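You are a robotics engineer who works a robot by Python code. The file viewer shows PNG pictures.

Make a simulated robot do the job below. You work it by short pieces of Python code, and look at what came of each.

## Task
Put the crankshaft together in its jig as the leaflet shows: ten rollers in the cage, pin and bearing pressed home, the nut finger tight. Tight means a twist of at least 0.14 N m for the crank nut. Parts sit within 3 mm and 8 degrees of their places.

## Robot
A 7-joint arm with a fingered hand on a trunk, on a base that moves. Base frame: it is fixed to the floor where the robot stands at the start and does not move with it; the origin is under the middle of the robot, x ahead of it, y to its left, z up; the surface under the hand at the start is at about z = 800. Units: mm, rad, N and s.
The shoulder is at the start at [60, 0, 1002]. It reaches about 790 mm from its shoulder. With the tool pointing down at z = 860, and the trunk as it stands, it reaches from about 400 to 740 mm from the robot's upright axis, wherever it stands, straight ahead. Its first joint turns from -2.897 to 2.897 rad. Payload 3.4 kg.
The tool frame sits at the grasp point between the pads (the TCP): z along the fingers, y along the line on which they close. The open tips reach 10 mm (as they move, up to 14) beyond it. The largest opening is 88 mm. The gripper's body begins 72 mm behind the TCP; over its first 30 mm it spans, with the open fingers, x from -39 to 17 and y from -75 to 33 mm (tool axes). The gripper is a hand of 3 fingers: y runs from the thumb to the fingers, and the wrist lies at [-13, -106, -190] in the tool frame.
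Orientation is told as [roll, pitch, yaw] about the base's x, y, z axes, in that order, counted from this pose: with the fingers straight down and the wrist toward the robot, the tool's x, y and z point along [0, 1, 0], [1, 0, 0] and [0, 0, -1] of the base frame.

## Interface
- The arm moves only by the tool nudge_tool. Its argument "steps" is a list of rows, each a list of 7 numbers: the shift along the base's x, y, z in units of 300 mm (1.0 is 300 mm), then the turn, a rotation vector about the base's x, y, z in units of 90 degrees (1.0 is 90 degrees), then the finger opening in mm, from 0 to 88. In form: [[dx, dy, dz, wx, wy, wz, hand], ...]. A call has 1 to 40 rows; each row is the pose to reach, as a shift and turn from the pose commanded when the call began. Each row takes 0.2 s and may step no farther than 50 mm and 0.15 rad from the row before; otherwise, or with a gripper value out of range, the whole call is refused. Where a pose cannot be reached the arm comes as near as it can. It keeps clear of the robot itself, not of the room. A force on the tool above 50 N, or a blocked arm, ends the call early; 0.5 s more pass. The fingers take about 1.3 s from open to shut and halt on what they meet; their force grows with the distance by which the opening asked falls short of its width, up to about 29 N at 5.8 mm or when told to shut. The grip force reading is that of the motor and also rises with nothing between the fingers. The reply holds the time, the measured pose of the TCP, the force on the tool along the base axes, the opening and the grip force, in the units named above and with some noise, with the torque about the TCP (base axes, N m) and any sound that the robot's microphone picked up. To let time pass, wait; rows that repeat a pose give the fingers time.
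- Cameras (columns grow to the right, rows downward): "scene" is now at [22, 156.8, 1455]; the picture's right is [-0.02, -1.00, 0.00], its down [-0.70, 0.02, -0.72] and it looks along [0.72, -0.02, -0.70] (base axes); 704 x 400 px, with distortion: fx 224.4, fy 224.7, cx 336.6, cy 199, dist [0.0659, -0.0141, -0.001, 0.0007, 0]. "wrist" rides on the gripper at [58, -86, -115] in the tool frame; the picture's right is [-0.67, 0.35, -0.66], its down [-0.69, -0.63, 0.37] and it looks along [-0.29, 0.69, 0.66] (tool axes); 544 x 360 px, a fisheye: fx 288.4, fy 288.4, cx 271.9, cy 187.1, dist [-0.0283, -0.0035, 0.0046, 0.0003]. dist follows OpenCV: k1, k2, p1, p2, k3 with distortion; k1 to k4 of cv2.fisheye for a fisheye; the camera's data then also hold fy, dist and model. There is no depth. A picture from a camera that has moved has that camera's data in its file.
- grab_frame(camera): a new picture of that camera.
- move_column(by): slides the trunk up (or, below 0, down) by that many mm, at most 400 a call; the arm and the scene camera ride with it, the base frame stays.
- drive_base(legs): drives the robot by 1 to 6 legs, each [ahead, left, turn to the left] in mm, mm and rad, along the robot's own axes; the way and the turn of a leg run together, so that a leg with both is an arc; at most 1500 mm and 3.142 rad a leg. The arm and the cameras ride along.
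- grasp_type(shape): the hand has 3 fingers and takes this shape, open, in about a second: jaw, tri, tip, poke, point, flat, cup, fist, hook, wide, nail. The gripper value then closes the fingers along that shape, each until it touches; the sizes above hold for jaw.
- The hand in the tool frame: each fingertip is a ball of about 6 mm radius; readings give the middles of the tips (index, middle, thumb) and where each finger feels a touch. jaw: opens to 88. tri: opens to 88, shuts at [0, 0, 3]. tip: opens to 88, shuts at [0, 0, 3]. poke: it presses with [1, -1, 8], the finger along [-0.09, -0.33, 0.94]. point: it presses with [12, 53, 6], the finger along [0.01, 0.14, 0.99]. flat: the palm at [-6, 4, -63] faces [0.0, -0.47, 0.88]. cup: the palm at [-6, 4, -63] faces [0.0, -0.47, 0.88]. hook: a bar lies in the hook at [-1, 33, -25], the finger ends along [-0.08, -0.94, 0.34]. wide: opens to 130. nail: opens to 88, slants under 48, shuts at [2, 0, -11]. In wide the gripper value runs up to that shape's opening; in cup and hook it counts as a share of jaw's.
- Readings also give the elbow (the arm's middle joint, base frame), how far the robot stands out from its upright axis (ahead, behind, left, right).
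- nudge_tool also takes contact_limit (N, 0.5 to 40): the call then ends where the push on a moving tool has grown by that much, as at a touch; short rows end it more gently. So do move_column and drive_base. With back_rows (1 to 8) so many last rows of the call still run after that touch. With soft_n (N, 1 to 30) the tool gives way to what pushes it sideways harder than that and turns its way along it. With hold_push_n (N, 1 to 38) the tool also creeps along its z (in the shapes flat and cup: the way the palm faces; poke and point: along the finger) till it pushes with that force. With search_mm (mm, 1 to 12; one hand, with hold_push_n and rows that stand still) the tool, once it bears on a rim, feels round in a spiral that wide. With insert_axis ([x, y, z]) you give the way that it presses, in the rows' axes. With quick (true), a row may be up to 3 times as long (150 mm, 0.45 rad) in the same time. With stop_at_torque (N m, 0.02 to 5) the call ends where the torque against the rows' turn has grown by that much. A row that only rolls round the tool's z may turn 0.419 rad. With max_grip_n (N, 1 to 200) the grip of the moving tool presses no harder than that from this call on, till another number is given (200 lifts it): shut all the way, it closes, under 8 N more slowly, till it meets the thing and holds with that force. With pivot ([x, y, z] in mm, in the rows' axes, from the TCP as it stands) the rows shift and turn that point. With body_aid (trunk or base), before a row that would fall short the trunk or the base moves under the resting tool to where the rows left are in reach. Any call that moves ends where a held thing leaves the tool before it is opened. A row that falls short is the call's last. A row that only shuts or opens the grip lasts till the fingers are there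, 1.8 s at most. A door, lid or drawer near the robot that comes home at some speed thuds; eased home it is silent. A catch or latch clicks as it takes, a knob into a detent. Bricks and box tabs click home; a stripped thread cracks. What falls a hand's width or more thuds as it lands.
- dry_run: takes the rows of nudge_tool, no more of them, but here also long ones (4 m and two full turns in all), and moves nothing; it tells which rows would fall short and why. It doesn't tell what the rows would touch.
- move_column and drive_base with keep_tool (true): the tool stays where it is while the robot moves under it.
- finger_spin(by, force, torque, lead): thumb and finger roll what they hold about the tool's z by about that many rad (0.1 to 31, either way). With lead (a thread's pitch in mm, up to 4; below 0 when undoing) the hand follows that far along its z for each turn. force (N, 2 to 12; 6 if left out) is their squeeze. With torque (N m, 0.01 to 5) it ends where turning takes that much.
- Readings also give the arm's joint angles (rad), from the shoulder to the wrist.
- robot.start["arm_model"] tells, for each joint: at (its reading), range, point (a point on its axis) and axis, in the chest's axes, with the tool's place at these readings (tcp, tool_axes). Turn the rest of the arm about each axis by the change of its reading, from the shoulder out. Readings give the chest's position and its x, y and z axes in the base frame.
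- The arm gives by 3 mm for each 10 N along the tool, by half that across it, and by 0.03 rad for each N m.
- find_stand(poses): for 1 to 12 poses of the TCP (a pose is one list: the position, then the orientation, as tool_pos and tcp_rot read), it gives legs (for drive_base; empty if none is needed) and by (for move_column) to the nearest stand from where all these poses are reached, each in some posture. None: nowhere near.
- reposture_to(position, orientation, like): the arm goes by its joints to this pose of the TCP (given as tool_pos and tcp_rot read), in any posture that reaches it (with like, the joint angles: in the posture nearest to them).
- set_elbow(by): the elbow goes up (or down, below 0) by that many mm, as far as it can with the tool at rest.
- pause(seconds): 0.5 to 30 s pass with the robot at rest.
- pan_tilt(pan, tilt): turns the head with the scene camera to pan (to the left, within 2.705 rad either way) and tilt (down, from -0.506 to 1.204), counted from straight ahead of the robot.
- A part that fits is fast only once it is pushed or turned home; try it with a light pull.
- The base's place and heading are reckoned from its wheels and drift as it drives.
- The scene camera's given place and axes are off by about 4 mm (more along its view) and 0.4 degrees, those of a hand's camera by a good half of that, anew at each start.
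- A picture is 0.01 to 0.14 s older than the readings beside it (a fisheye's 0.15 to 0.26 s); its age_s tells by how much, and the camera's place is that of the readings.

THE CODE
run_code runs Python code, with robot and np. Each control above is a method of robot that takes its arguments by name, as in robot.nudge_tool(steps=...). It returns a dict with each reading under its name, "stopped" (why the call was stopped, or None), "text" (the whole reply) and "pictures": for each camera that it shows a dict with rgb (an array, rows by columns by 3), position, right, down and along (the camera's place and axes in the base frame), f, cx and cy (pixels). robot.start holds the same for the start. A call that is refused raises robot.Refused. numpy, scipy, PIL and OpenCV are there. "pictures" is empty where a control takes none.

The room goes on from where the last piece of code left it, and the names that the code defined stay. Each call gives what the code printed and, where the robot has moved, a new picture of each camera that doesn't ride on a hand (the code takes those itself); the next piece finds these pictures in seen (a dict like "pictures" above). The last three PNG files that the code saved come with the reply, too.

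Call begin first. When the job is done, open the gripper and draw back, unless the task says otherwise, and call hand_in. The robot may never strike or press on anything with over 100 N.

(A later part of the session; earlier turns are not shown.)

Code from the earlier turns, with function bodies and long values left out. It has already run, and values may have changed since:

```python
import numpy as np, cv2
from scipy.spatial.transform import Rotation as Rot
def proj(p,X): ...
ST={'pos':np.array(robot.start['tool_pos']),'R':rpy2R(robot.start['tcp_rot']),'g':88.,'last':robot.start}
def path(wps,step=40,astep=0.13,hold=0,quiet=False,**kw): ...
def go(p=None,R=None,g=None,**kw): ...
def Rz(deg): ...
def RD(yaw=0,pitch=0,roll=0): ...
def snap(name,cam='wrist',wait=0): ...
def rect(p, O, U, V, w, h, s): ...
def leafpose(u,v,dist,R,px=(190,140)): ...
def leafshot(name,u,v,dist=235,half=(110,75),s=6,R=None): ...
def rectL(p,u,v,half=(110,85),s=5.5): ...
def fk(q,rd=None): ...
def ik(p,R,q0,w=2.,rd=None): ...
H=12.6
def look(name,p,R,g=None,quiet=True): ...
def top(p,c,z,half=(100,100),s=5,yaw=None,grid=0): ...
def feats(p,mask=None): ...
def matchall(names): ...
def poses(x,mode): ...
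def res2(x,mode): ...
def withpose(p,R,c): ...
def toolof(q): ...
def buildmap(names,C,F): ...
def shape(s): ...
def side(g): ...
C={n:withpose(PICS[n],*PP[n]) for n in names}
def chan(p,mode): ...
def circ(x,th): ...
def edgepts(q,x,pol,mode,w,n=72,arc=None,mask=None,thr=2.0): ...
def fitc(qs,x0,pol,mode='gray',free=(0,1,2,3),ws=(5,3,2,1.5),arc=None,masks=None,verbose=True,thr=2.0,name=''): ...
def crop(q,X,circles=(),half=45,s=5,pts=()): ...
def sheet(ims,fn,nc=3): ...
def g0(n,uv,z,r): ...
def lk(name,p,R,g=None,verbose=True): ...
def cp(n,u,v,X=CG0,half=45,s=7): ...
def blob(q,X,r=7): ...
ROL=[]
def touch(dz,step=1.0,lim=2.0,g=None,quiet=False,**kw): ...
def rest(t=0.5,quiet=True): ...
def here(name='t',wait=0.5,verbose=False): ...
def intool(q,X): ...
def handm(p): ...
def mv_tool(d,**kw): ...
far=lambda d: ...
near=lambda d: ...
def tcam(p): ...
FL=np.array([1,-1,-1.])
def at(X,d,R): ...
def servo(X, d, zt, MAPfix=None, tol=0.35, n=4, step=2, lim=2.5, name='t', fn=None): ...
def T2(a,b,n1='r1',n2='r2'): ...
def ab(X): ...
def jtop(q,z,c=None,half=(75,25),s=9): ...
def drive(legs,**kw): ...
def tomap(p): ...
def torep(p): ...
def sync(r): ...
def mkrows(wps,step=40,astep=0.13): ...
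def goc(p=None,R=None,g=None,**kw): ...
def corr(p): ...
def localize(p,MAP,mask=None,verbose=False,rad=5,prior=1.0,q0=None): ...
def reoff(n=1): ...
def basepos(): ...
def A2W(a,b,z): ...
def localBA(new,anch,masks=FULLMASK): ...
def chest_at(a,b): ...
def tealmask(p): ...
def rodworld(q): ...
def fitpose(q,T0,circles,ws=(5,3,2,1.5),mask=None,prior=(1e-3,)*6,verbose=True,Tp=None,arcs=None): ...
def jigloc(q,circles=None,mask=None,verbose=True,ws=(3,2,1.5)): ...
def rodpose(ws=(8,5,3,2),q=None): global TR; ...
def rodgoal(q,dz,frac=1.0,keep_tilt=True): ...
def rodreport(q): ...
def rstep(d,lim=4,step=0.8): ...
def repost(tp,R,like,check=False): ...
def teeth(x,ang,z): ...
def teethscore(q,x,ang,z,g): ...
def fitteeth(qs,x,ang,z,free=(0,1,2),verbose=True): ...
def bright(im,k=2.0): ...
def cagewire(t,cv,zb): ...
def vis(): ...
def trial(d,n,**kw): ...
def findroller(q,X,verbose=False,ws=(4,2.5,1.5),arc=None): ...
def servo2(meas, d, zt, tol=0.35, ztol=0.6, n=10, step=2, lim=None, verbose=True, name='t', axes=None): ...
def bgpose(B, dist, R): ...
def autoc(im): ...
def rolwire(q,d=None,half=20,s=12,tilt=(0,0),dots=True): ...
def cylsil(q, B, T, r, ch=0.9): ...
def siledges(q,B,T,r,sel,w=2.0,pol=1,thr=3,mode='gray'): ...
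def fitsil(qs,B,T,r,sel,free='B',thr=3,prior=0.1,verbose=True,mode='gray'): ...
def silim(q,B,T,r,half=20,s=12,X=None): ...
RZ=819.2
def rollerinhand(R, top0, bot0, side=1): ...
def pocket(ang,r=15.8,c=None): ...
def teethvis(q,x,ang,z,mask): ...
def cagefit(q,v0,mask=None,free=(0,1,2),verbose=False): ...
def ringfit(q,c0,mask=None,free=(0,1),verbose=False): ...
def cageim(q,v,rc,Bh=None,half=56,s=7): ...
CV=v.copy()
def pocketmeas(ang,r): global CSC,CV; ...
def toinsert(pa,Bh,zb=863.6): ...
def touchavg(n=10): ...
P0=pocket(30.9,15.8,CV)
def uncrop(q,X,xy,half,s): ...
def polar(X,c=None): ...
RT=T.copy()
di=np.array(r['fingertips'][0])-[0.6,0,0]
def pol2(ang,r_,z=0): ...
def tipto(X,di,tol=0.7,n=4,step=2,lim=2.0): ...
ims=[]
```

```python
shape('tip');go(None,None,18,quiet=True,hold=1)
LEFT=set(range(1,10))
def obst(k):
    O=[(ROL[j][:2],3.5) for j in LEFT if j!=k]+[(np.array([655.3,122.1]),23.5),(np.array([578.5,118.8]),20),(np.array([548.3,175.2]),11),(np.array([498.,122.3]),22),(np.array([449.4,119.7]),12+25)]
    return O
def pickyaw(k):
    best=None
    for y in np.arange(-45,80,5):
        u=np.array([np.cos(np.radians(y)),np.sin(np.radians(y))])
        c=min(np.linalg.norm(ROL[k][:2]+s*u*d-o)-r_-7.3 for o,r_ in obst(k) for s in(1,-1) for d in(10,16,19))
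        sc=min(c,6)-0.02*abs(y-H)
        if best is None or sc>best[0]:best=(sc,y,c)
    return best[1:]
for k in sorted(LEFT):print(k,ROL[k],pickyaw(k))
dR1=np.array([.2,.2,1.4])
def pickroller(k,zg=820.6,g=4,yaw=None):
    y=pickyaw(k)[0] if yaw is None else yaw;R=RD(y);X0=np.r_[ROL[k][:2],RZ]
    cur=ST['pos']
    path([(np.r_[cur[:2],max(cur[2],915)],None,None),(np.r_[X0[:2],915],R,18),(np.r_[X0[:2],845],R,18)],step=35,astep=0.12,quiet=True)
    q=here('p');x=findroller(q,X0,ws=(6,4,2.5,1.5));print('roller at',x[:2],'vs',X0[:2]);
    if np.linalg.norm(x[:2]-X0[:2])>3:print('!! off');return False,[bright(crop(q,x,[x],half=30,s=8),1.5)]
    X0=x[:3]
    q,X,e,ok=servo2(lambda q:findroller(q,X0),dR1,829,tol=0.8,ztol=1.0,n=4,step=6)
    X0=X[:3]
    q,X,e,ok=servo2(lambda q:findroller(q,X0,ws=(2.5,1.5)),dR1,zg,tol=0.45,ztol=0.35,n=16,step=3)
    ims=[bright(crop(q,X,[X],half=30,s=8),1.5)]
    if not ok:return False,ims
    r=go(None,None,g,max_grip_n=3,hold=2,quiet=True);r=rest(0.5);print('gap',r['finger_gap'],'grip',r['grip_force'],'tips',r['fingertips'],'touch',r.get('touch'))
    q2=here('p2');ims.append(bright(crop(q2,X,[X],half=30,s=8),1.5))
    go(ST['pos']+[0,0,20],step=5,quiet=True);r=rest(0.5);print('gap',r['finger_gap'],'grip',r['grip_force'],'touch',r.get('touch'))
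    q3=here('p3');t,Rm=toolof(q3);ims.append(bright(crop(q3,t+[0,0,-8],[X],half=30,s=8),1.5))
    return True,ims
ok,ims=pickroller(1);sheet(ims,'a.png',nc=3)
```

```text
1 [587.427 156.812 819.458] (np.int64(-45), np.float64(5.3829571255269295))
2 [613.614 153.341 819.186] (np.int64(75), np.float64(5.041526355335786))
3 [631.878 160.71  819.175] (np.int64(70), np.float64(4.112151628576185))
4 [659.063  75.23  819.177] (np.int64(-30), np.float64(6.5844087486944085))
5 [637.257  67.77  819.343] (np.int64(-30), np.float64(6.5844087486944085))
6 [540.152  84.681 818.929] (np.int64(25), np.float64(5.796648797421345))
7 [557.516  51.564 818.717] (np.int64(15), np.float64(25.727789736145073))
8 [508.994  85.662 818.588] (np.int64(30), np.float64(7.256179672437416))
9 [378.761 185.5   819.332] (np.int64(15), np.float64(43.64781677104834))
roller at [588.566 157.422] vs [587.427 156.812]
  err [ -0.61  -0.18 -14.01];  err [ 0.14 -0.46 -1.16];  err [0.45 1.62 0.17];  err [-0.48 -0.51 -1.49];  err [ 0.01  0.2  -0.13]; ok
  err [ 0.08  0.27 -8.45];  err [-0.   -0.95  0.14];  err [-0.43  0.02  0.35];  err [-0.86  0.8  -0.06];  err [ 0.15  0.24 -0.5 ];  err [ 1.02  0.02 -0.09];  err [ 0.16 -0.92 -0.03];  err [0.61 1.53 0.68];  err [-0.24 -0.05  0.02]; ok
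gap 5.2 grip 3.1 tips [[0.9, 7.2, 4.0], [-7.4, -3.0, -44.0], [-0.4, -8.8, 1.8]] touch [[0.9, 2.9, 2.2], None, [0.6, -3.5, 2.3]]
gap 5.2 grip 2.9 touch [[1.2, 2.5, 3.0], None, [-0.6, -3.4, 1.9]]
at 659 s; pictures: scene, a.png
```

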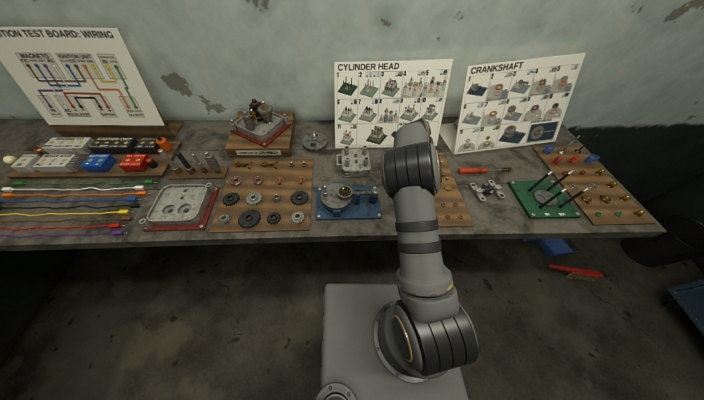

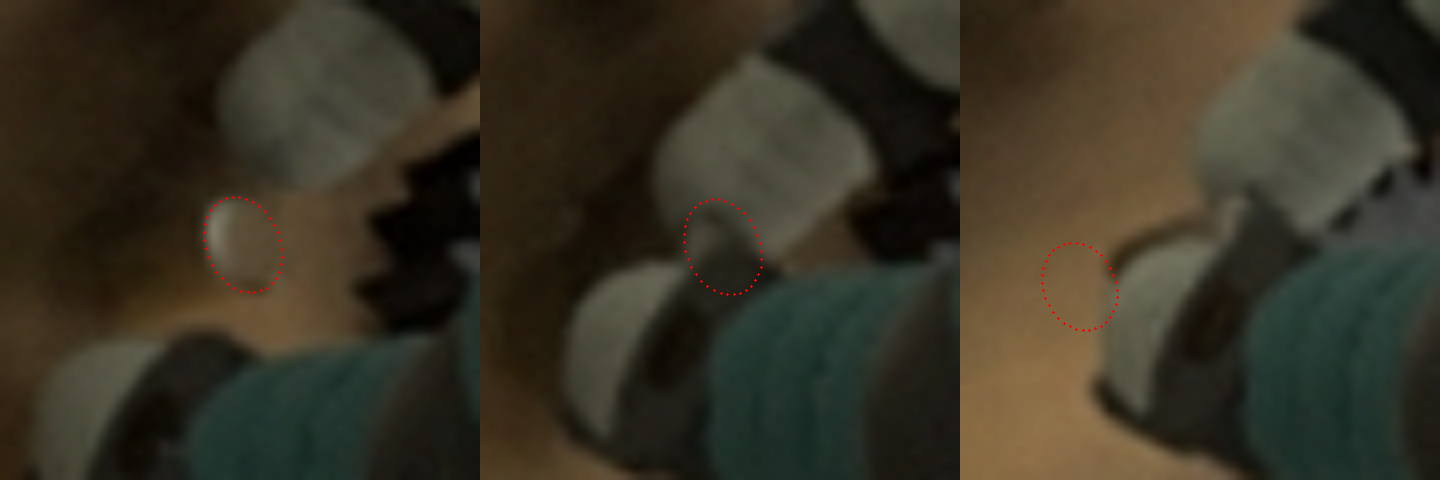

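```python
LEFT.discard(1)
def tipsavg(n=6):
    A=[];B=[];G=[]
    for i in range(n):
        r=rest(0.5);A.append(np.array(r['fingertips'])[[0,2]]);G.append(r['finger_gap']);tc=r.get('touch')
        if tc and tc[0] is not None and tc[2] is not None:B.append([tc[0],tc[2]])
    print('tips',np.mean(A,0).round(1).tolist(),'touch',np.mean(B,0).round(1).tolist() if B else None,'gap',np.mean(G).round(1),'grip',r['grip_force'])
tipsavg()
pa=355.;R=RD(-5)
top1=np.array([.3,-.2,1.4]);bot1=np.array([.3,-.2,15.4])
go(ST['pos']+[0,0,75],step=20,quiet=True)
Bh,Th,n,im,q=rollerinhand(R,top1,bot1);print(Bh,Th);tipsavg(3)
t=tcam(q)
sheet([im,bright(crop(t,[0,0,-7],half=20,s=12),2.2)],'a.png',nc=2)
```

```text
tips [[0.9, 7.2, 4.0], [-0.4, -8.8, 1.8]] touch [[1.2, 2.9, 2.9], [-0.2, -3.9, 2.1]] gap 5.2 grip 3.1
sil B [ -0.689   1.053 -15.4  ] T [-0.55   0.765 -1.4  ] r 3.5 n 18 rms 0.13
[-0.689 -1.053 15.4  ] [-0.55  -0.765  1.4  ]
tips [[0.9, 7.2, 4.0], [-0.4, -8.8, 1.8]] touch [[0.9, 3.3, 3.1], [0.2, -3.9, 1.8]] gap 4.9 grip 3.6
at 672 s; pictures: scene, a.png
```

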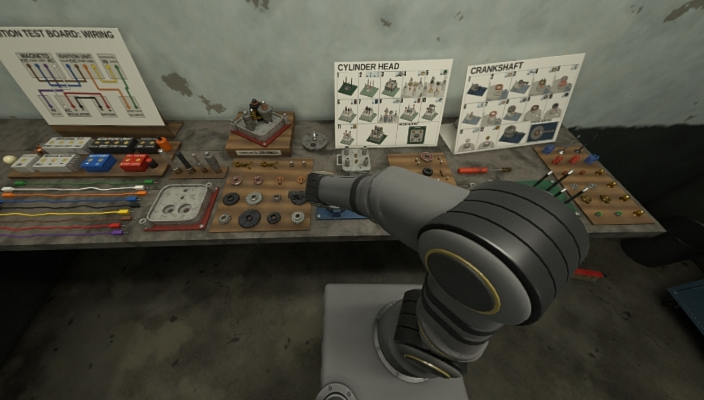

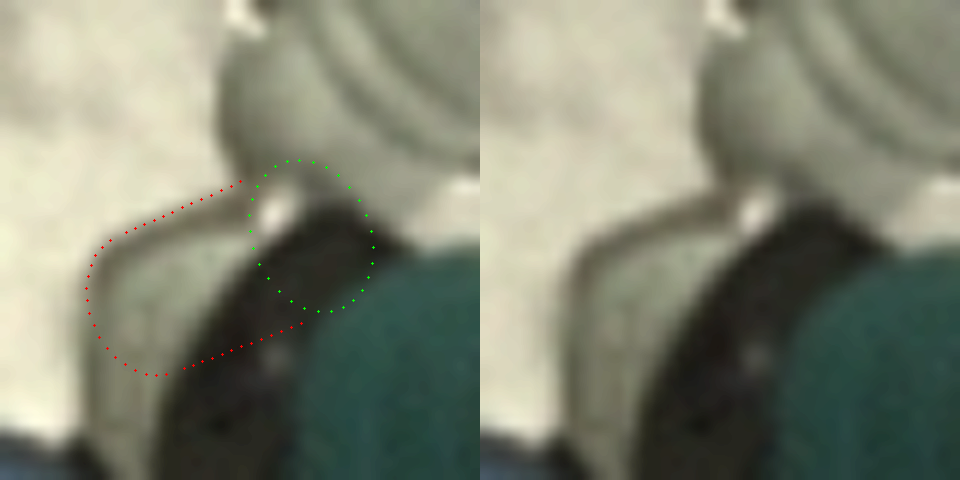

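```python
def RTL(yaw,al=-7.5):return RD(yaw)@Rot.from_rotvec([np.radians(al),0,0]).as_matrix()
def axesof(pa):
    u=np.array([np.cos(np.radians(pa)),np.sin(np.radians(pa))]);return (np.array([-u[1],u[0]]),u)
def insim(q,Bh,pa):
    t,Rm=toolof(q);P=pocket(pa,15.8,CV)
    return bright(crop(q,P+[0,0,2],[[*(t+Rm@Bh),3.0]],half=40,s=6,pts=list(teeth(CV,CV[2],CV[3]))),1.8)
def hoverins(pa,Bh,R):
    ax=axesof(pa);dz=-(R@Bh)[2]
    P=pocket(pa,14.9,CV);cur=ST['pos']
    tg=at([*P[:2],876],Bh,R)
    path([(np.r_[cur[:2],max(cur[2],tg[2]+4)],None,None),(tg+[0,0,4],R,None),(tg,None,None)],step=12,astep=0.08,quiet=True)
    q,X,e,ok=servo2(pocketmeas(pa,14.9),Bh,869.3+dz,tol=0.8,ztol=1.2,n=6,step=3)
    if not ok:return q,e,False
    q,X,e,ok=servo2(pocketmeas(pa,15.3),Bh,865.2+dz,tol=(0.35,0.7),ztol=0.7,n=16,step=1.5,axes=ax)
    print('tang,rad,z err',e[:2]@ax[0],e[:2]@ax[1],e[2],'cage',CV,CSC)
    return q,e,ok
Bh=np.array([-.2,-1.7,15.3]);R=RTL(-5)
q,e,ok=hoverins(pa,Bh,R);tipsavg(2)
sheet([insim(q,Bh,pa),bright(crop(tcam(q),[0,0,-7],half=20,s=12),2.2)],'a.png',nc=2)
```

```text
err [-1.21  0.38 -5.98];  err [-0.31  1.1  -1.73];  err [ 0.38 -0.62 -0.5 ]; ok
  err [ 0.89 -0.73 -4.8 ];  err [-0.51  0.19  1.02];  err [-0.1  -0.68  0.23];  err [ 0.42 -0.41 -0.2 ];  err [-0.74  0.09  0.62];  err [-0.26  0.25 -0.29]; ok
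tang,rad,z err 0.22373116245074331 -0.28005885940951225 -0.28615506719552286 cage [381.356 397.459  12.695 863.7  ] 4.15488550291041
tips [[0.9, 7.2, 4.0], [0.5, -8.6, 2.8]] touch [[1.0, 2.2, 3.4], [1.1, -3.6, 3.0]] gap 4.9 grip 3.6
at 685 s; pictures: scene, a.png
```

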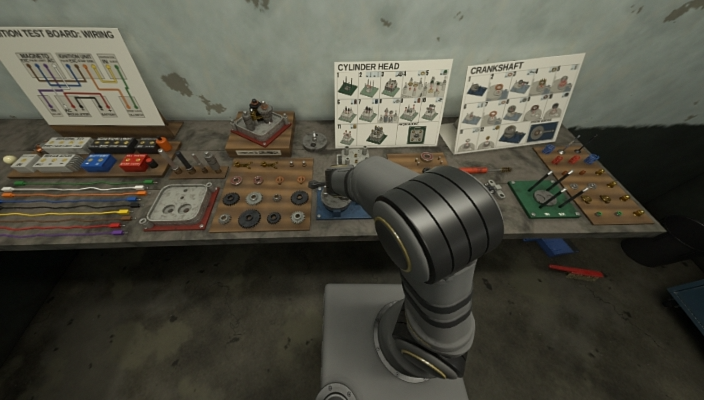

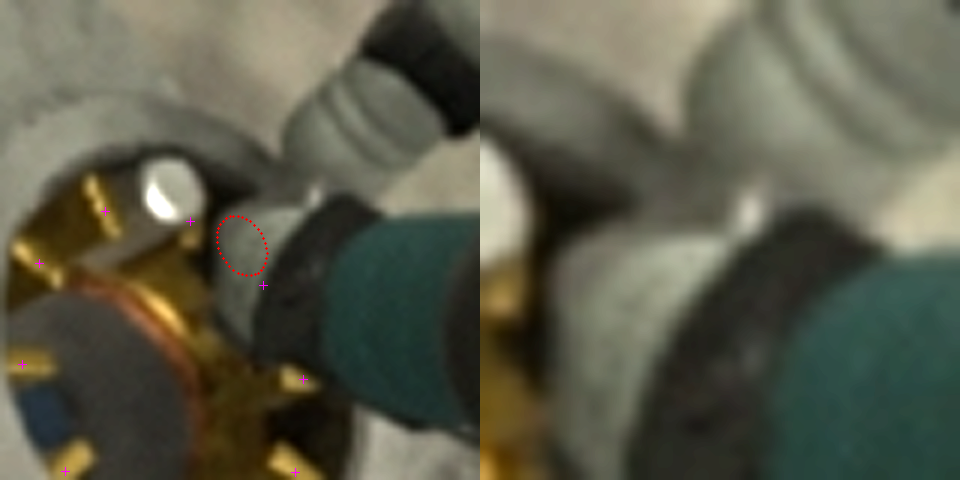

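```python
qh_old=C['h']
go(ST['pos']+[0,0,8],step=3,quiet=True)
Bn,Tn,n,im,q=rollerinhand(R,np.array([.3,-.4,1.8]),np.array([.3,-.8,15.8]));print(Bn,Tn);tipsavg(3)
def avgpic(n=4):
    ps=[snap('x') for i in range(n) if rest(0.5)];p=dict(ps[0]);p['rgb']=np.mean([a['rgb'].astype(float) for a in ps],0).round().astype(np.uint8);return p
pa_=avgpic()
sheet([bright(crop(tcam(qh_old),[0,0,-7],half=20,s=12),2.0),bright(crop(tcam(pa_),[0,0,-7],half=20,s=12),2.0),im],'a.png',nc=3)
```

```text
sil B [ -0.294   1.598 -15.8  ] T [-0.412  0.79  -1.8  ] r 3.5 n 18 rms 0.12
[-0.294 -1.598 15.8  ] [-0.412 -0.79   1.8  ]
tips [[0.9, 7.2, 4.0], [0.5, -8.6, 2.8]] touch [[1.5, 1.7, 2.8], [1.2, -3.8, 3.0]] gap 4.9 grip 3.2
at 692 s; pictures: scene, a.png
```

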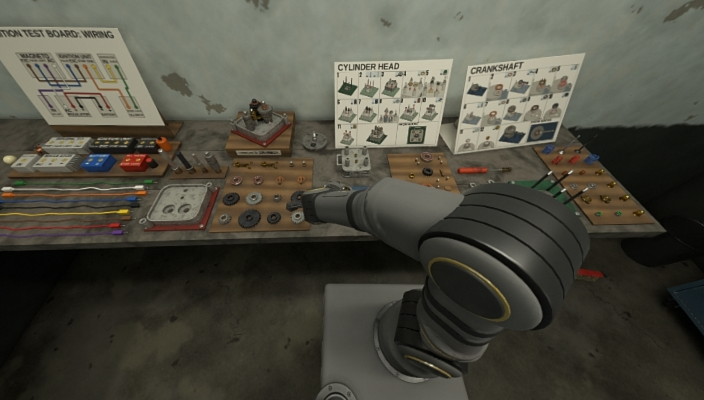

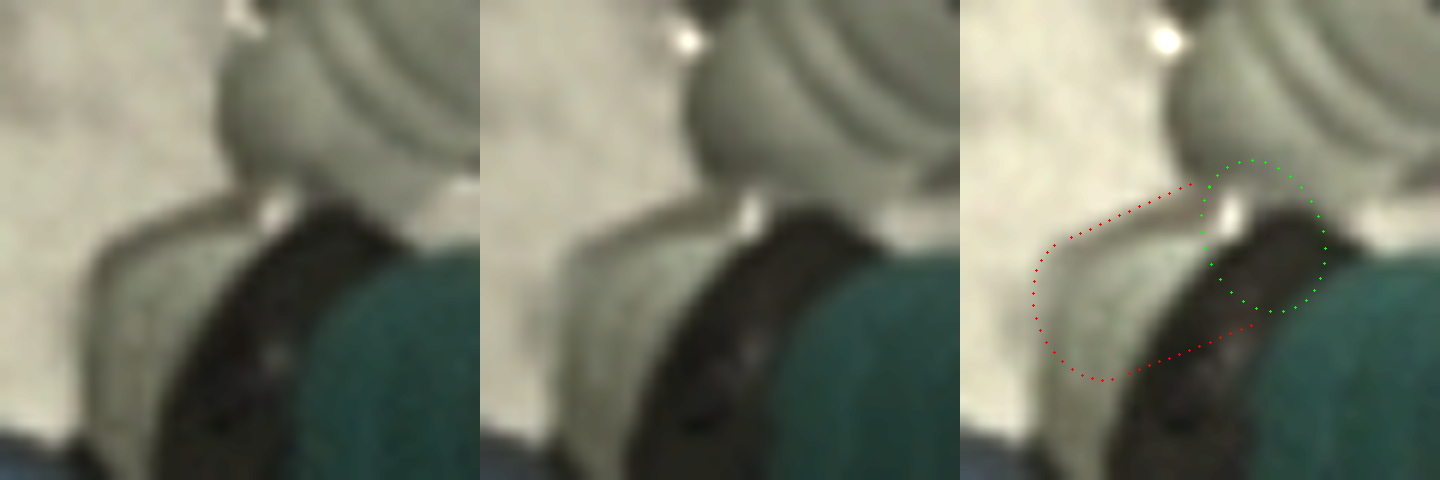

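```python
Bh=np.array([.15,-1.6,15.6]);R=RTL(-5,-6)
def descend(pa,Bh,R,zb=861.6,n=3):
    ax=axesof(pa);dz=-(R@Bh)[2]
    q,X,e,ok=servo2(pocketmeas(pa,15.5),Bh,zb+dz,tol=(0.7,0.9),ztol=0.7,n=n,step=1.2,axes=ax,lim=2.0)
    print('tang,rad,z err',np.round([e[:2]@ax[0],e[:2]@ax[1],e[2]],2),'cage',CV,round(CSC,1),ST['last'].get('touch'),ST['last'].get('mean force'))
    return q,e,ok
def handim(q):return bright(crop(tcam(q),[0,0,-7],half=20,s=12),2.0)
q0,e,ok=hoverins(pa,Bh,R)
if ok:
    q1,e,ok=descend(pa,Bh,R);tipsavg(2)
    sheet([insim(q0,Bh,pa),insim(q1,Bh,pa),handim(q0),handim(q1)],'a.png',nc=2)
```

```text
err [ 0.18  0.92 -7.38];  err [-0.08  0.28  0.28]; ok
  err [ 0.29  0.2  -3.8 ];  err [-0.03 -0.5   0.57];  err [ 0.07 -0.13 -0.  ]; ok
tang,rad,z err -0.1195524300860376 0.08310334501450865 -0.0039182272812468 cage [381.259 397.558  12.632 863.7  ] 3.753155218593184
  err [ 0.41 -0.01 -3.65];  err [-0.57  0.46 -0.47]; ok
tang,rad,z err [ 0.41 -0.6  -0.47] cage [381.522 397.618  13.144 863.7  ] 3.7 [[1.6, 2.0, 2.4], None, [0.8, -3.7, 2.6]] [-0.29, 0.44, -0.4]
tips [[0.9, 7.2, 4.0], [0.5, -8.6, 2.8]] touch [[1.0, 1.8, 2.8], [0.8, -3.6, 2.9]] gap 4.9 grip 2.6
at 703 s; pictures: scene, a.png
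```

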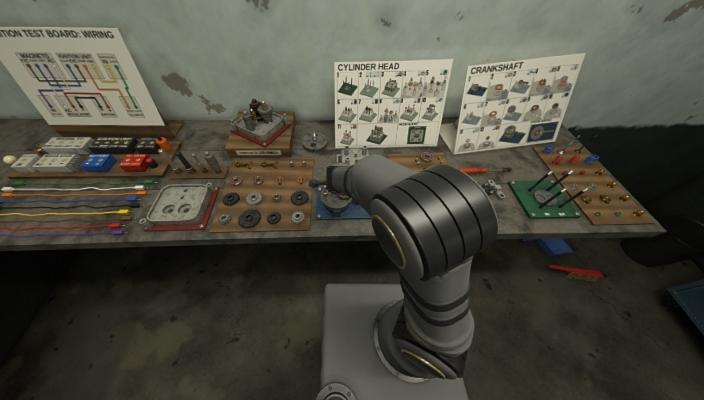

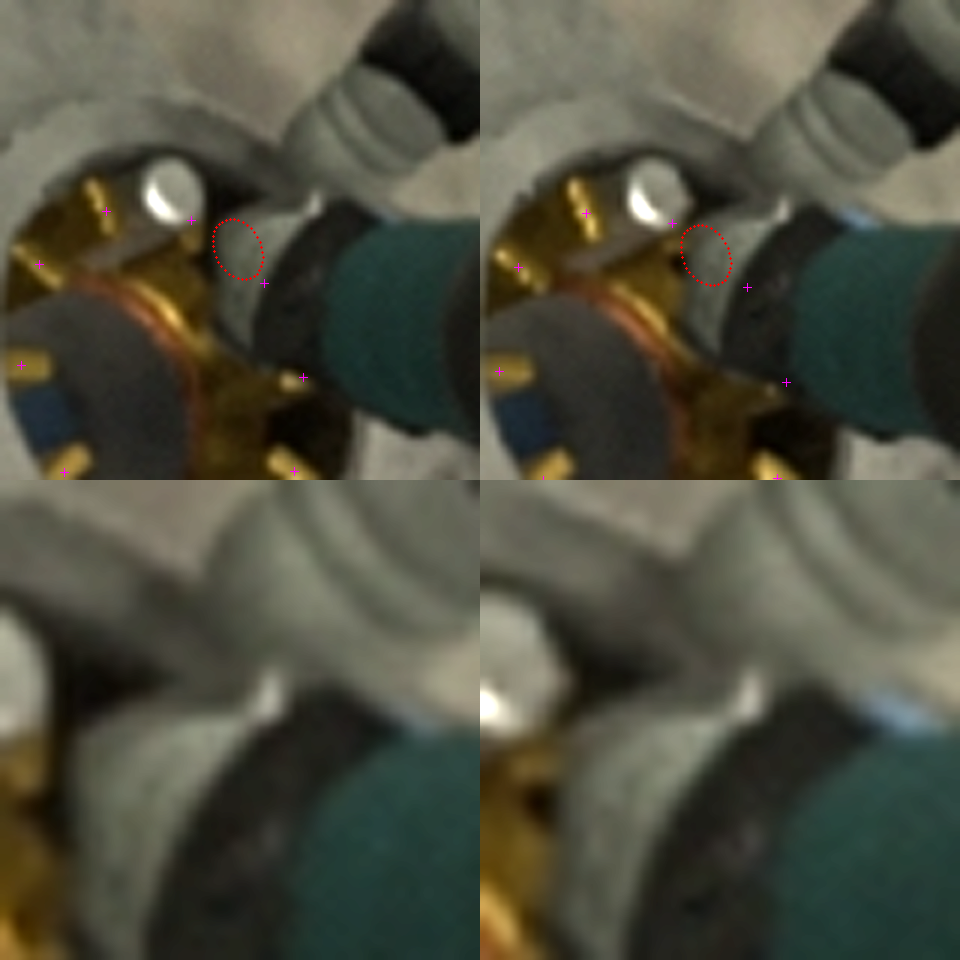

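```python
q1,e,ok=descend(pa,Bh,R,zb=861.0,n=2)
def release(pa,g=11):
    r=go(None,None,g,quiet=True,hold=2);s=r.get('sound');q=here('r1')
    go(ST['pos']+[0,0,14],step=4,quiet=True);q2=here('r2')
    P=pocket(pa,15.8,CV)
    return [bright(crop(k,P+[0,0,2],[[*P[:2],867.2,3.5]],half=40,s=6),1.8) for k in(q,q2)]
ims=[insim(q1,Bh,pa),handim(q1)]
if ok: ims+=release(pa)
sheet(ims,'a.png',nc=2)
```

```text
err [-0.63  0.52 -0.97];stopped=stopped in row 2: the held thing left the tool; the commanded pose is now the measured one | clock=705.1 | tool_pos=[396.1, 399.3, 876.1] | tcp_rot=[0.0, -0.099, -0.088] | ft_force=[-0.1, -0.1, 0.1] | ft_torque=[0.01, 0.01, 0.0] | finger_gap=5.0 | grip_force=0.0 {"joints allow a turn about the tool's z of": [2.793, -0.524], 'stopped in row 2': 'the held thing left the tool; the commanded pose is now the measured one'}
 stopped [-0.41  -0.068  0.446]
tang,rad,z err [-0.1  -0.4   0.45] cage [381.082 397.885  13.103 863.7  ] 3.5 None [0.37, 0.22, 0.04]
at 706 s; pictures: scene, a.png
```

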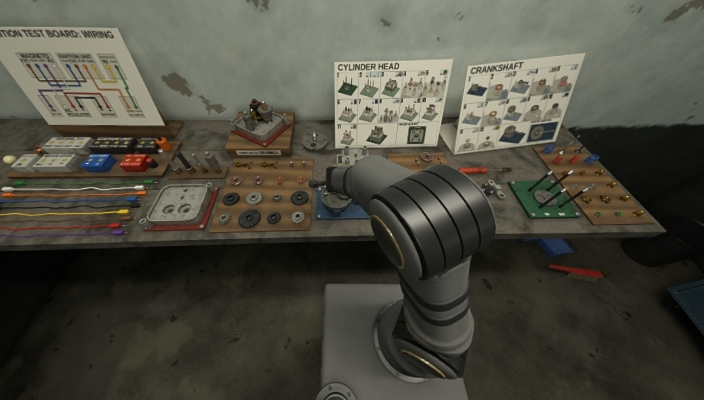

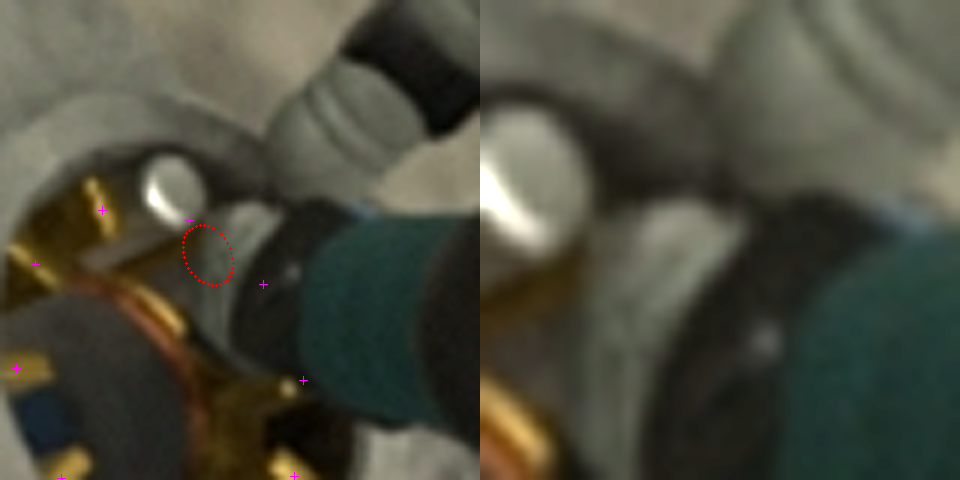

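```python
go(ST['pos']+[0,0,14],step=4,quiet=True);go(None,None,18,quiet=True)
def checkviews(names=('v1','v2'),poses=None):
    poses=poses or [([385,385,900],H),([402,402,905],55)]
    return [lk(n,p,RD(y)) for n,(p,y) in zip(names,poses)]
def ringim(q,pas,half=52,s=8):
    return bright(crop(q,[*CV[:2],865],[[*pocket(a,15.8,CV)[:2],867.2,3.5] for a in pas],half=half,s=s),1.7)
qs=checkviews();sheet([ringim(q,[31,355]) for q in qs],'a.png',nc=2)
```

```text
loc 566 [ 1.137 -0.047  0.078  0.332 -0.233  0.548] 0.13
loc 130 [-0.775  0.924  1.689  0.477  0.438  0.226] 0.26
at 711 s; pictures: scene, a.png
```

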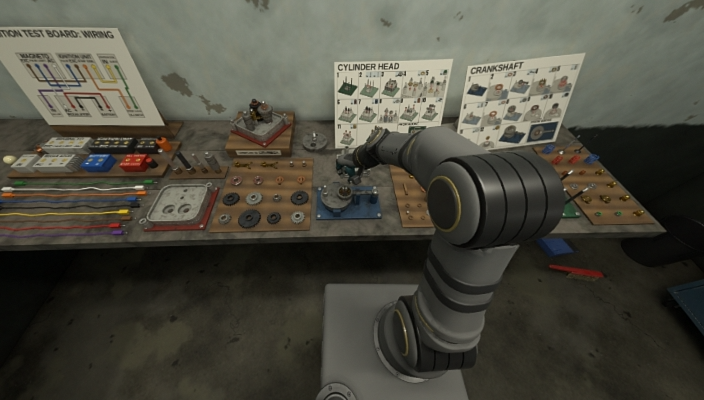

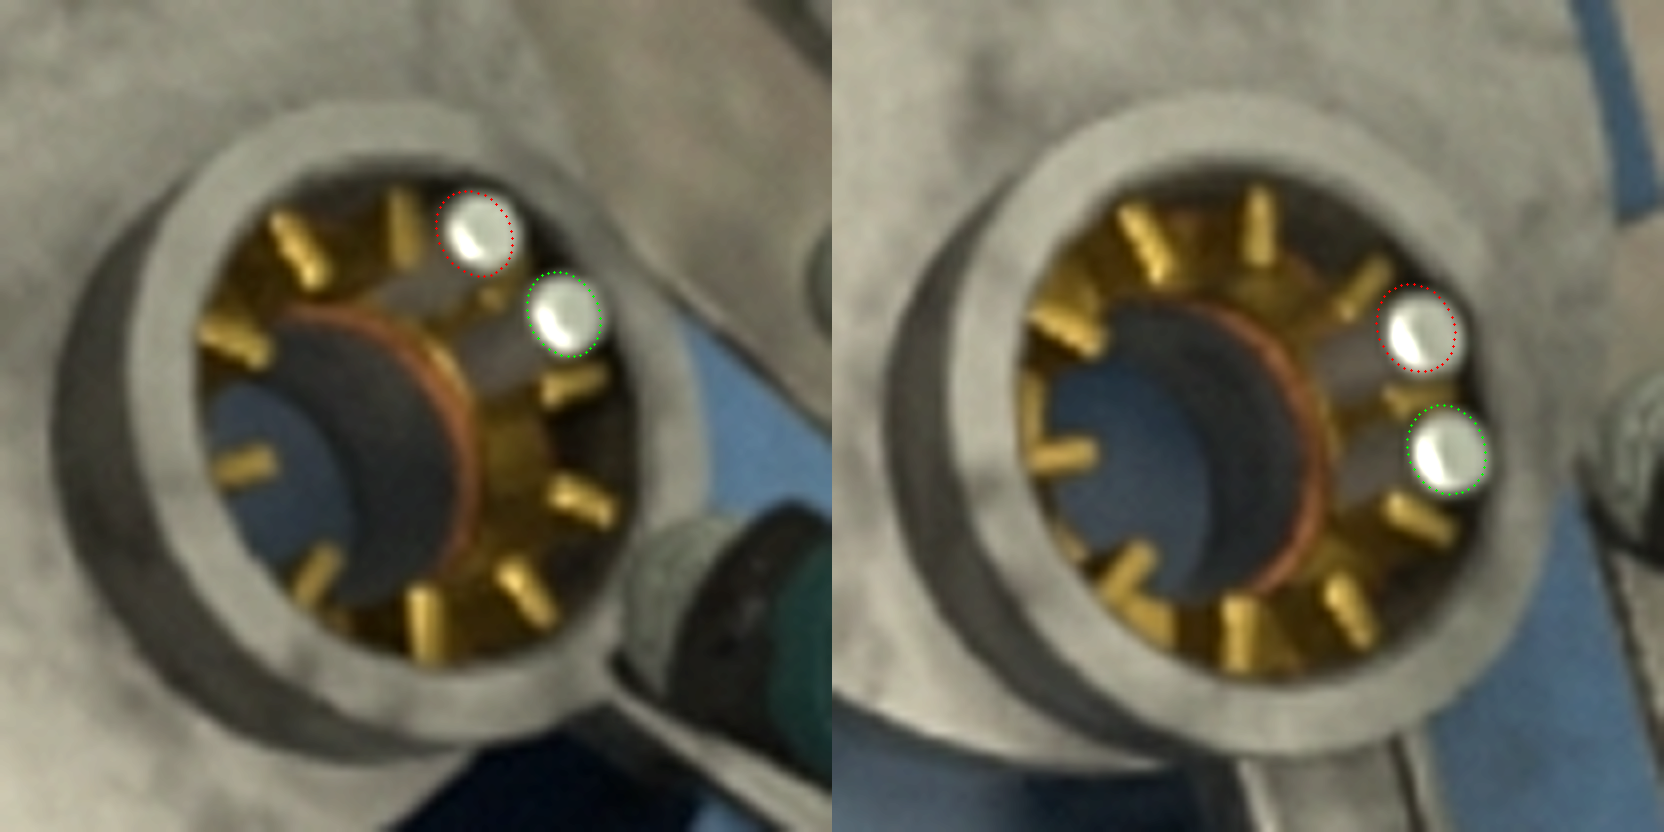

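```python
SEAT=[31,355]
AL=-6.
def updcage(qs):
    global CV
    vs=[cagefit(q,CV) for q in qs];print([(v.round(2),round(s,1)) for v,s in vs]);w=np.array([max(s,0.1) for v,s in vs]);CV=(np.array([v for v,s in vs])*w[:,None]).sum(0)/w.sum()
updcage(qs)
def pickroller(k,g=4,yaw=None,zt=0.8):
    y=pickyaw(k)[0] if yaw is None else yaw;R=RTL(y,AL);X0=np.r_[ROL[k][:2],RZ];d=np.array([.3,-.5,zt])
    cur=ST['pos']
    path([(np.r_[cur[:2],max(cur[2],915)],None,None),(np.r_[X0[:2],915],R,18),(np.r_[X0[:2],845],R,18)],step=35,astep=0.12,quiet=True)
    q=here('p');x=findroller(q,X0,ws=(6,4,2.5,1.5));print('yaw',y,'roller at',x[:2],'vs',X0[:2]);
    if np.linalg.norm(x[:2]-X0[:2])>3:print('!! off');return False,[bright(crop(q,x,[x],half=30,s=8),1.5)]
    X0=x[:3]
    q,X,e,ok=servo2(lambda q:findroller(q,X0),d,829,tol=0.8,ztol=1.0,n=4,step=6,verbose=False)
    X0=X[:3]
    q,X,e,ok=servo2(lambda q:findroller(q,X0,ws=(2.5,1.5)),d,RZ-(R@d)[2],tol=(0.35,0.7),axes=(R[:2,0],R[:2,1]/np.linalg.norm(R[:2,1])),ztol=0.35,n=20,step=3,verbose=False)
    print('pick err',e.round(2),ok)
    ims=[bright(crop(q,X,[X],half=30,s=8),1.8)]
    if not ok:return False,ims
    t,Rm=toolof(q);PK['top']=Rm.T@(X[:3]-t);PK['ax']=Rm.T@np.array([0,0,-1.]);print('top in tool',PK['top'].round(2),'axis',PK['ax'].round(3))
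    r=go(None,None,g,max_grip_n=3,hold=2,quiet=True)
    go(ST['pos']+[0,0,20],step=5,quiet=True);tipsavg(3)
    if not ST['last'].get('touch'):print('!! nothing held');return False,ims
    LEFT.discard(k)
    go(ST['pos']+[0,0,75],step=20,quiet=True)
    return True,ims
PK={}
def measureheld(R):
    T0=np.array([PK['top'][0],-0.6,PK['top'][2]]);B0=T0+14*PK['ax']
    Bn,Tn,n,im,q=rollerinhand(R,T0,B0);L=np.array([.83,.56,0])
    print('expected B',B0.round(2),'lateral exp',round(B0@L,2),'meas',round(Bn@L,2),'top exp',round(T0@L,2),'meas',round(Tn@L,2),'n',n);tipsavg(2)
    return B0,Bn,n,im
ok,ims=pickroller(2)
if ok:
    pa=319.;R=RTL(-41,AL);B0,Bn,n,im=measureheld(R);ims.append(im)
sheet(ims,'a.png',nc=2)
```

```text
[(array([381.15, 397.72,  12.51, 863.7 ]), np.float64(5.1)), (array([381.36, 397.7 ,  12.78, 863.7 ]), np.float64(5.5))]
yaw 75 roller at [613.963 153.599] vs [613.614 153.341]
Traceback (most recent call last):
  File "code121", line 16, in <lambda>
    q,X,e,ok=servo2(lambda q:findroller(q,X0,ws=(2.5,1.5)),d,RZ-(R@d)[2],tol=(0.35,0.7),axes=(R[:2,0],R[:2,1]/np.linalg.norm(R[:2,1])),ztol=0.35,n=20,step=3,verbose=False)
                             ~~~~~~~~~~^^^^^^^^^^^^^^^^^^^
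  File "code94", line 4, in findroller
    x=fitc([q],[X[0],X[1],RZ,3.3],-1,'blue',free=(0,1),thr=8,ws=ws,verbose=verbose,arc=arc,masks=[tealmask(q)]);return x
  File "code26", line 36, in fitc
    s=least_squares(f,x[free],loss='cauchy',f_scale=max(0.3,w/6));x[free]=s.x
  File "code26", line 35, in f
    return np.concatenate([((proj(q,circ(z,e[0]))-e[1])*e[2]).sum(1) for q,e in zip(qs,E) if len(e[0])])
           ~~~~~~~~~~~~~~^^^^^^^^^^^^^^^^^^^^^^^^^^^^^^^^^^^^^^^^^^^^^^^^^^^^^^^^^^^^^^^^^^^^^^^^^^^^^^^
ValueError: need at least one array to concatenate
at 726 s; pictures: scene
```

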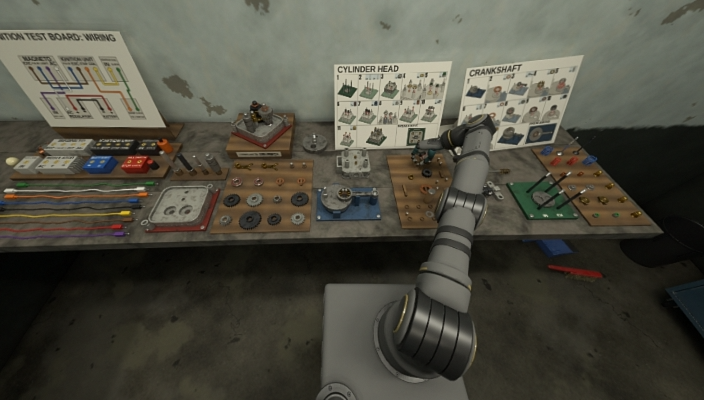

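```python
q=C['t'];print(toolof(q)[0],ST['pos'],tomap(ST['last']['tool_pos']),ST['last']['joint angles'],q.get('nloc'))
X0=np.array([613.96,153.6,RZ])
sheet([bright(crop(C['p'],X0,[[*X0,3.3]],half=50,s=6),1.8),bright(crop(q,X0,[[*X0,3.3]],half=50,s=6),1.8)],'a.png',nc=2)
```

```text
[599.911 161.141 845.749] [723.697  63.955 510.236] [600.244 160.699 846.2  ] [0.456, 1.431, -0.108, 0.243, 0.852, 1.478, -1.623] 303
at 726 s; pictures: a.png
```

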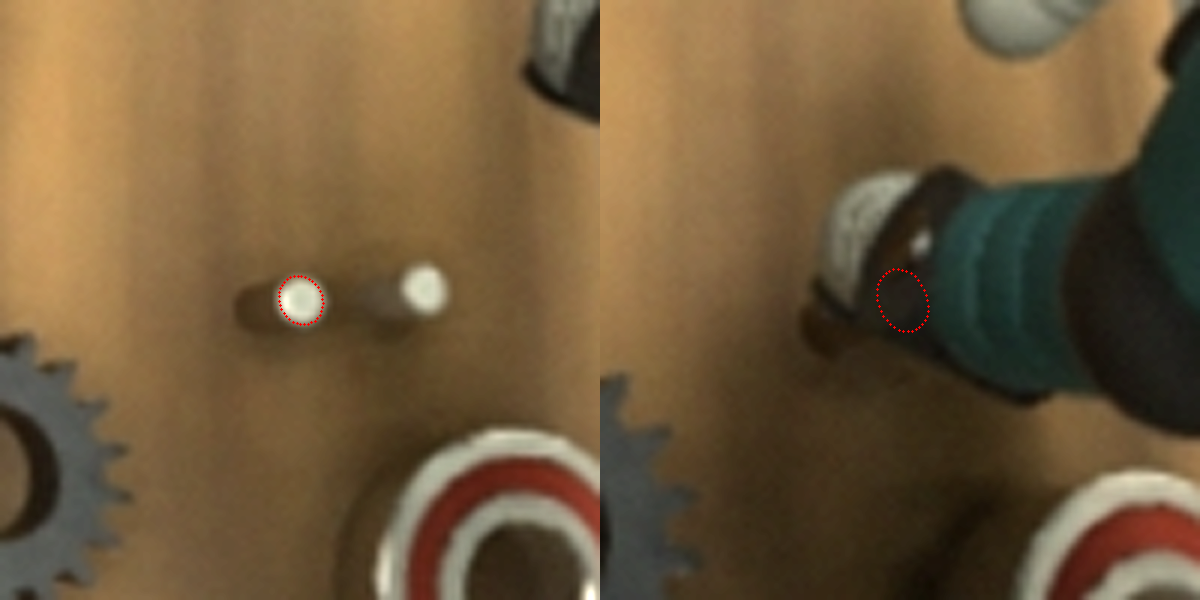

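```python
sync(ST['last'])
_path0=path
class Short(Exception):pass
def path(wps,loose=False,**kw):
    r=_path0(wps,**kw)
    dv=np.linalg.norm(tomap(r['tool_pos'])-ST['pos']);sh=[k for k in r if 'reach' in k or 'short' in k]
    if sh or (dv>7 and not loose):
        print('!! short',dv,sh,[r[k] for k in sh],r['joint angles']);sync(r);raise Short()
    return r
def pickyaw(k):
    best=None
    for y in np.arange(-45,46,5):
        u=np.array([np.cos(np.radians(y)),np.sin(np.radians(y))])
        c=min(np.linalg.norm(ROL[k][:2]+s*u*d-o)-r_-6.5 for o,r_ in obst(k) for s in(1,-1) for d in(10,16.5))
        wr=np.linalg.norm(ROL[k][:2]-125*u-[20,189])
        sc=min(c,5)-0.02*abs(y-H)-0.1*max(wr-530,0)
        if best is None or sc>best[0]:best=(sc,int(y),round(c,1),round(wr))
    return best[1:]
for k in sorted(LEFT):print(k,pickyaw(k))
path([(ST['pos']+[-25,8,30],None,None),(np.array([560,170,915]),RD(20),None)],step=20,astep=0.1,quiet=True);print(ST['last']['joint angles'])
```

```text
2 (-30, np.float64(5.7), 486)
3 (-20, np.float64(3.3), 495)
4 (-25, np.float64(6.0), 529)
5 (-25, np.float64(6.0), 509)
6 (15, np.float64(6.1), 422)
7 (15, np.float64(26.5), 450)
8 (15, np.float64(6.1), 392)
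9 (15, np.float64(45.4), 241)
[0.091, 0.559, -0.351, 1.543, 0.85, 0.635, -1.07]
at 729 s; pictures: scene
```

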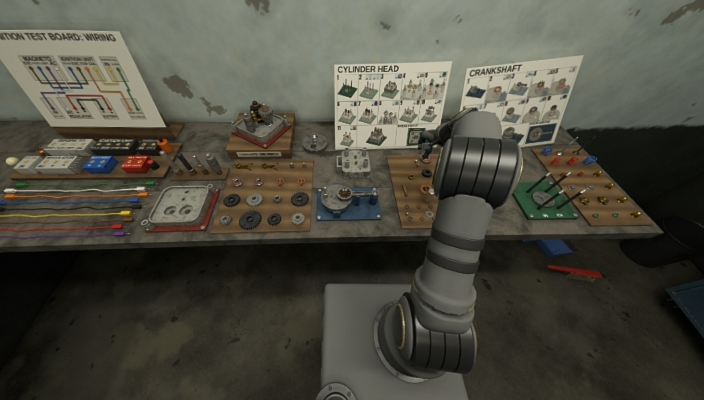

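```python
ok,ims=pickroller(2)
if ok:
    pa=319.;R=RTL(-41,AL);B0,Bn,n,im=measureheld(R);ims.append(im)
sheet(ims,'a.png',nc=2)
```

```text
yaw -30 roller at [613.624 153.057] vs [613.614 153.341]
pick err [ 0.06 -0.09 -0.07] True
top in tool [ 0.25 -0.41  0.88] axis [-0.001 -0.101  0.995]
tips [[0.7, 8.4, 3.2], [0.7, -8.1, 2.5]] touch [[1.1, 4.0, 3.1], [0.9, -2.9, 2.1]] gap 7.2 grip 2.7
sil B [  1.666   0.799 -14.811] T [ 1.708 -0.244 -0.882] r 3.5 n 18 rms 0.19
expected B [ 0.24 -2.01 14.81] lateral exp -0.93 meas 0.93 top exp -0.13 meas 1.55 n 18
tips [[0.6, 8.0, 3.4], [0.8, -8.6, 1.4]] touch [[1.8, 4.6, 3.2], [1.0, -3.4, 2.6]] gap 5.3 grip 3.3
at 756 s; pictures: scene, a.png
```

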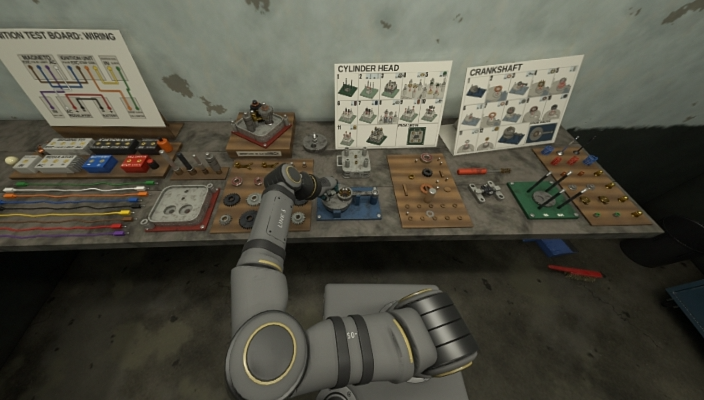

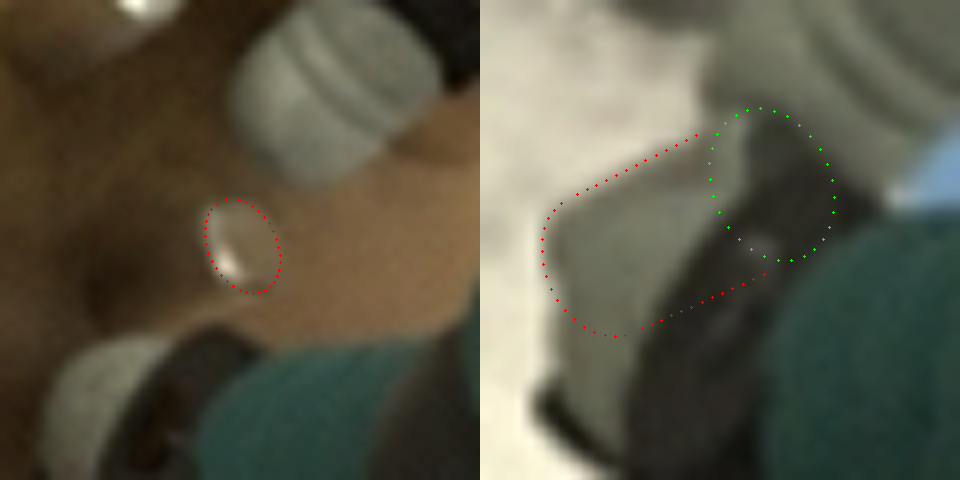

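```python
tipsavg(10)
pb=avgpic(3)
def cc(p):
    return cv2.resize(bright(p['rgb'][90:290,230:430],1.8),None,fx=4,fy=4,interpolation=cv2.INTER_CUBIC)
print(proj(tcam(pb),np.array([0,0,-7.])))
a,b=cc(pa_),cc(pb)
for im in(a,b):
    for k in range(0,800,100):cv2.line(im,(k,0),(k,800),(255,255,0),1);cv2.line(im,(0,k),(800,k),(255,255,0),1)
sheet([a,b],'a.png',nc=2)
```

```text
tips [[0.6, 8.0, 3.4], [0.8, -8.6, 1.4]] touch [[1.2, 3.9, 3.0], [1.2, -3.0, 3.1]] gap 5.3 grip 3.1
[249.62  240.669]
at 762 s; pictures: scene, a.png
```

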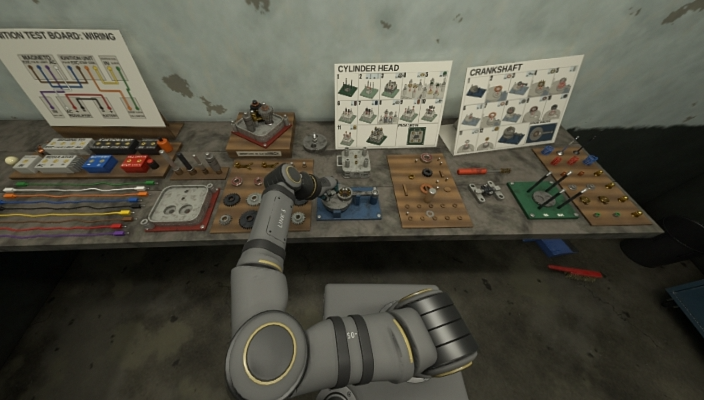

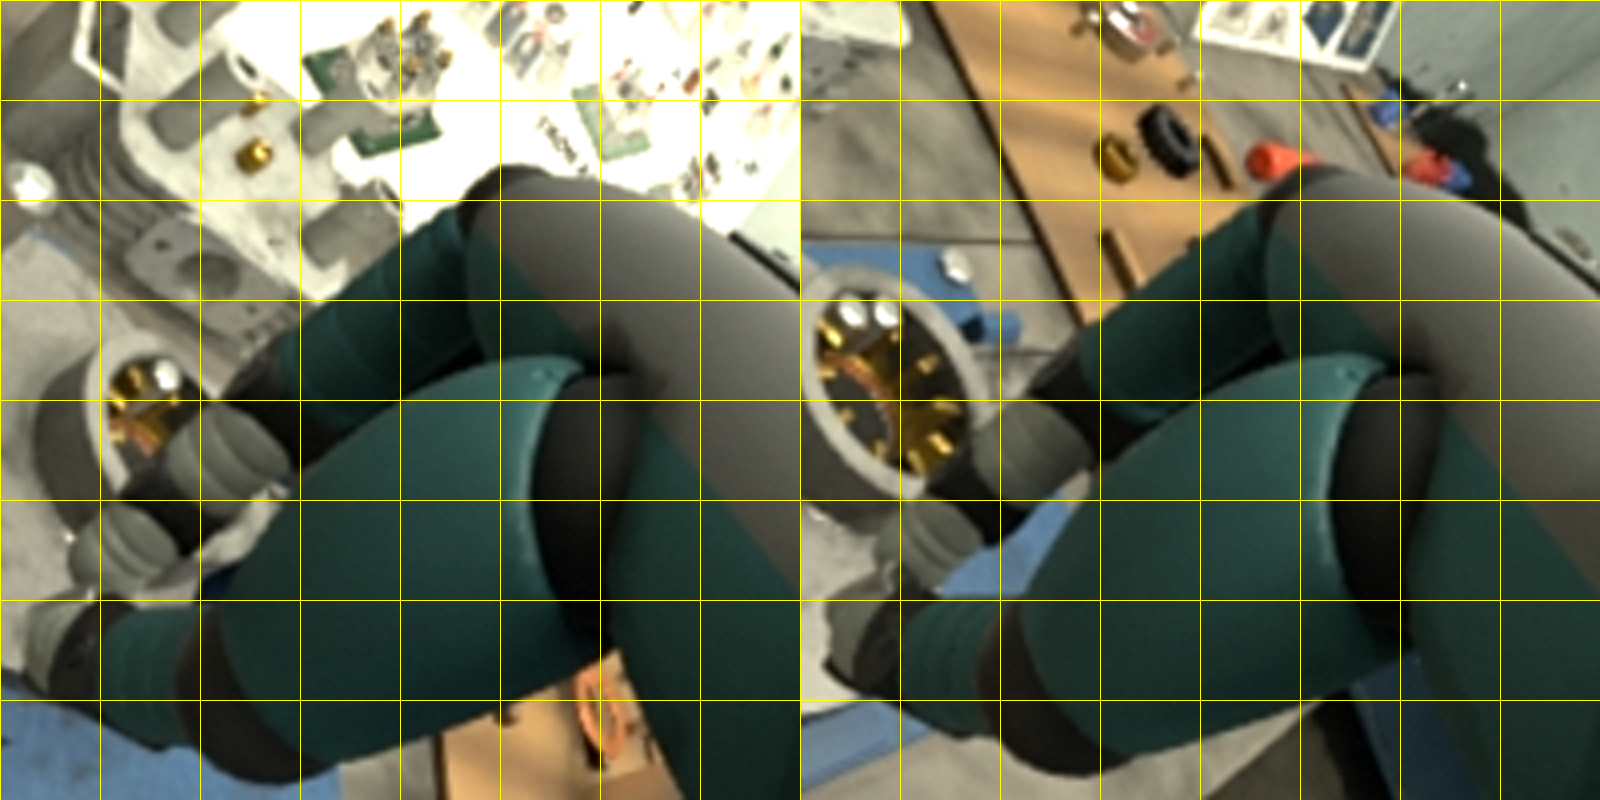

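```python
LD=np.array([.83,.56,0]);VD=np.array([-.56,.83,0])
def bhfrom(Bn,bias=0.25,V=-1.4):return LD*(Bn@LD+bias)+VD*V+np.array([0,0,Bn[2]])
def measureheld(R):
    T0=np.array([PK['top'][0],-0.6,PK['top'][2]]);B0=T0+14*PK['ax']
    Bn,Tn,n,im,q=rollerinhand(R,T0,B0)
    t=tcam(q);sel=lambda K:(K[:,0]==-1)&(K[:,1]>-65)&(K[:,1]<10)
    B,T,r_,n=fitsil([t],Bn*FL,Tn*FL,3.5,sel,thr=3,verbose=False);Bn=B*FL;Tn=T*FL
    print('lateral bottom exp',round(B0@LD,2),'meas',round(Bn@LD,2),'top exp',round(T0@LD,2),'meas',round(Tn@LD,2),'n',n);tipsavg(2)
    return Bn,Tn,n,silim(t,B,T,3.5,X=[0,0,-7])
def handim(q,Bn=None,Tn=None):
    t=tcam(q)
    return silim(t,Bn*FL,Tn*FL,3.5,X=[0,0,-7]) if Bn is not None else bright(crop(t,[0,0,-7],half=20,s=12),2.0)
pa=319.;R=RTL(pa+34-360,AL)
Bn,Tn,n,im=measureheld(R);Bh=bhfrom(Bn);print(Bh)
q0,e,ok=hoverins(pa,Bh,R)
sheet([im,handim(q0,Bn,Tn),insim(q0,Bh,pa)],'a.png',nc=3)
```

```text
sil B [  1.044   0.066 -14.811] T [ 1.594 -0.221 -0.882] r 3.5 n 17 rms 0.13
lateral bottom exp -0.93 meas 0.68 top exp -0.13 meas 1.58 n 18
tips [[1.7, 9.2, 2.9], [1.3, -6.8, 2.5]] touch [[0.9, 5.2, 3.2], [2.2, -1.9, 3.4]] gap 5.1 grip 3.4
[ 1.554 -0.642 14.811]
  err [ 0.3   0.91 -6.42];  err [-0.07 -1.08 -0.67];  err [ 0.26 -0.64 -0.34]; ok
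  err [ 0.45 -0.88 -4.29];  err [-0.38  0.19  0.51]; ok
tang,rad,z err -0.103594889937681 -0.415626007098737 0.512467891014353 cage [381.223 397.541  12.485 863.7  ] 4.17106531339559
at 775 s; pictures: scene, a.png
```

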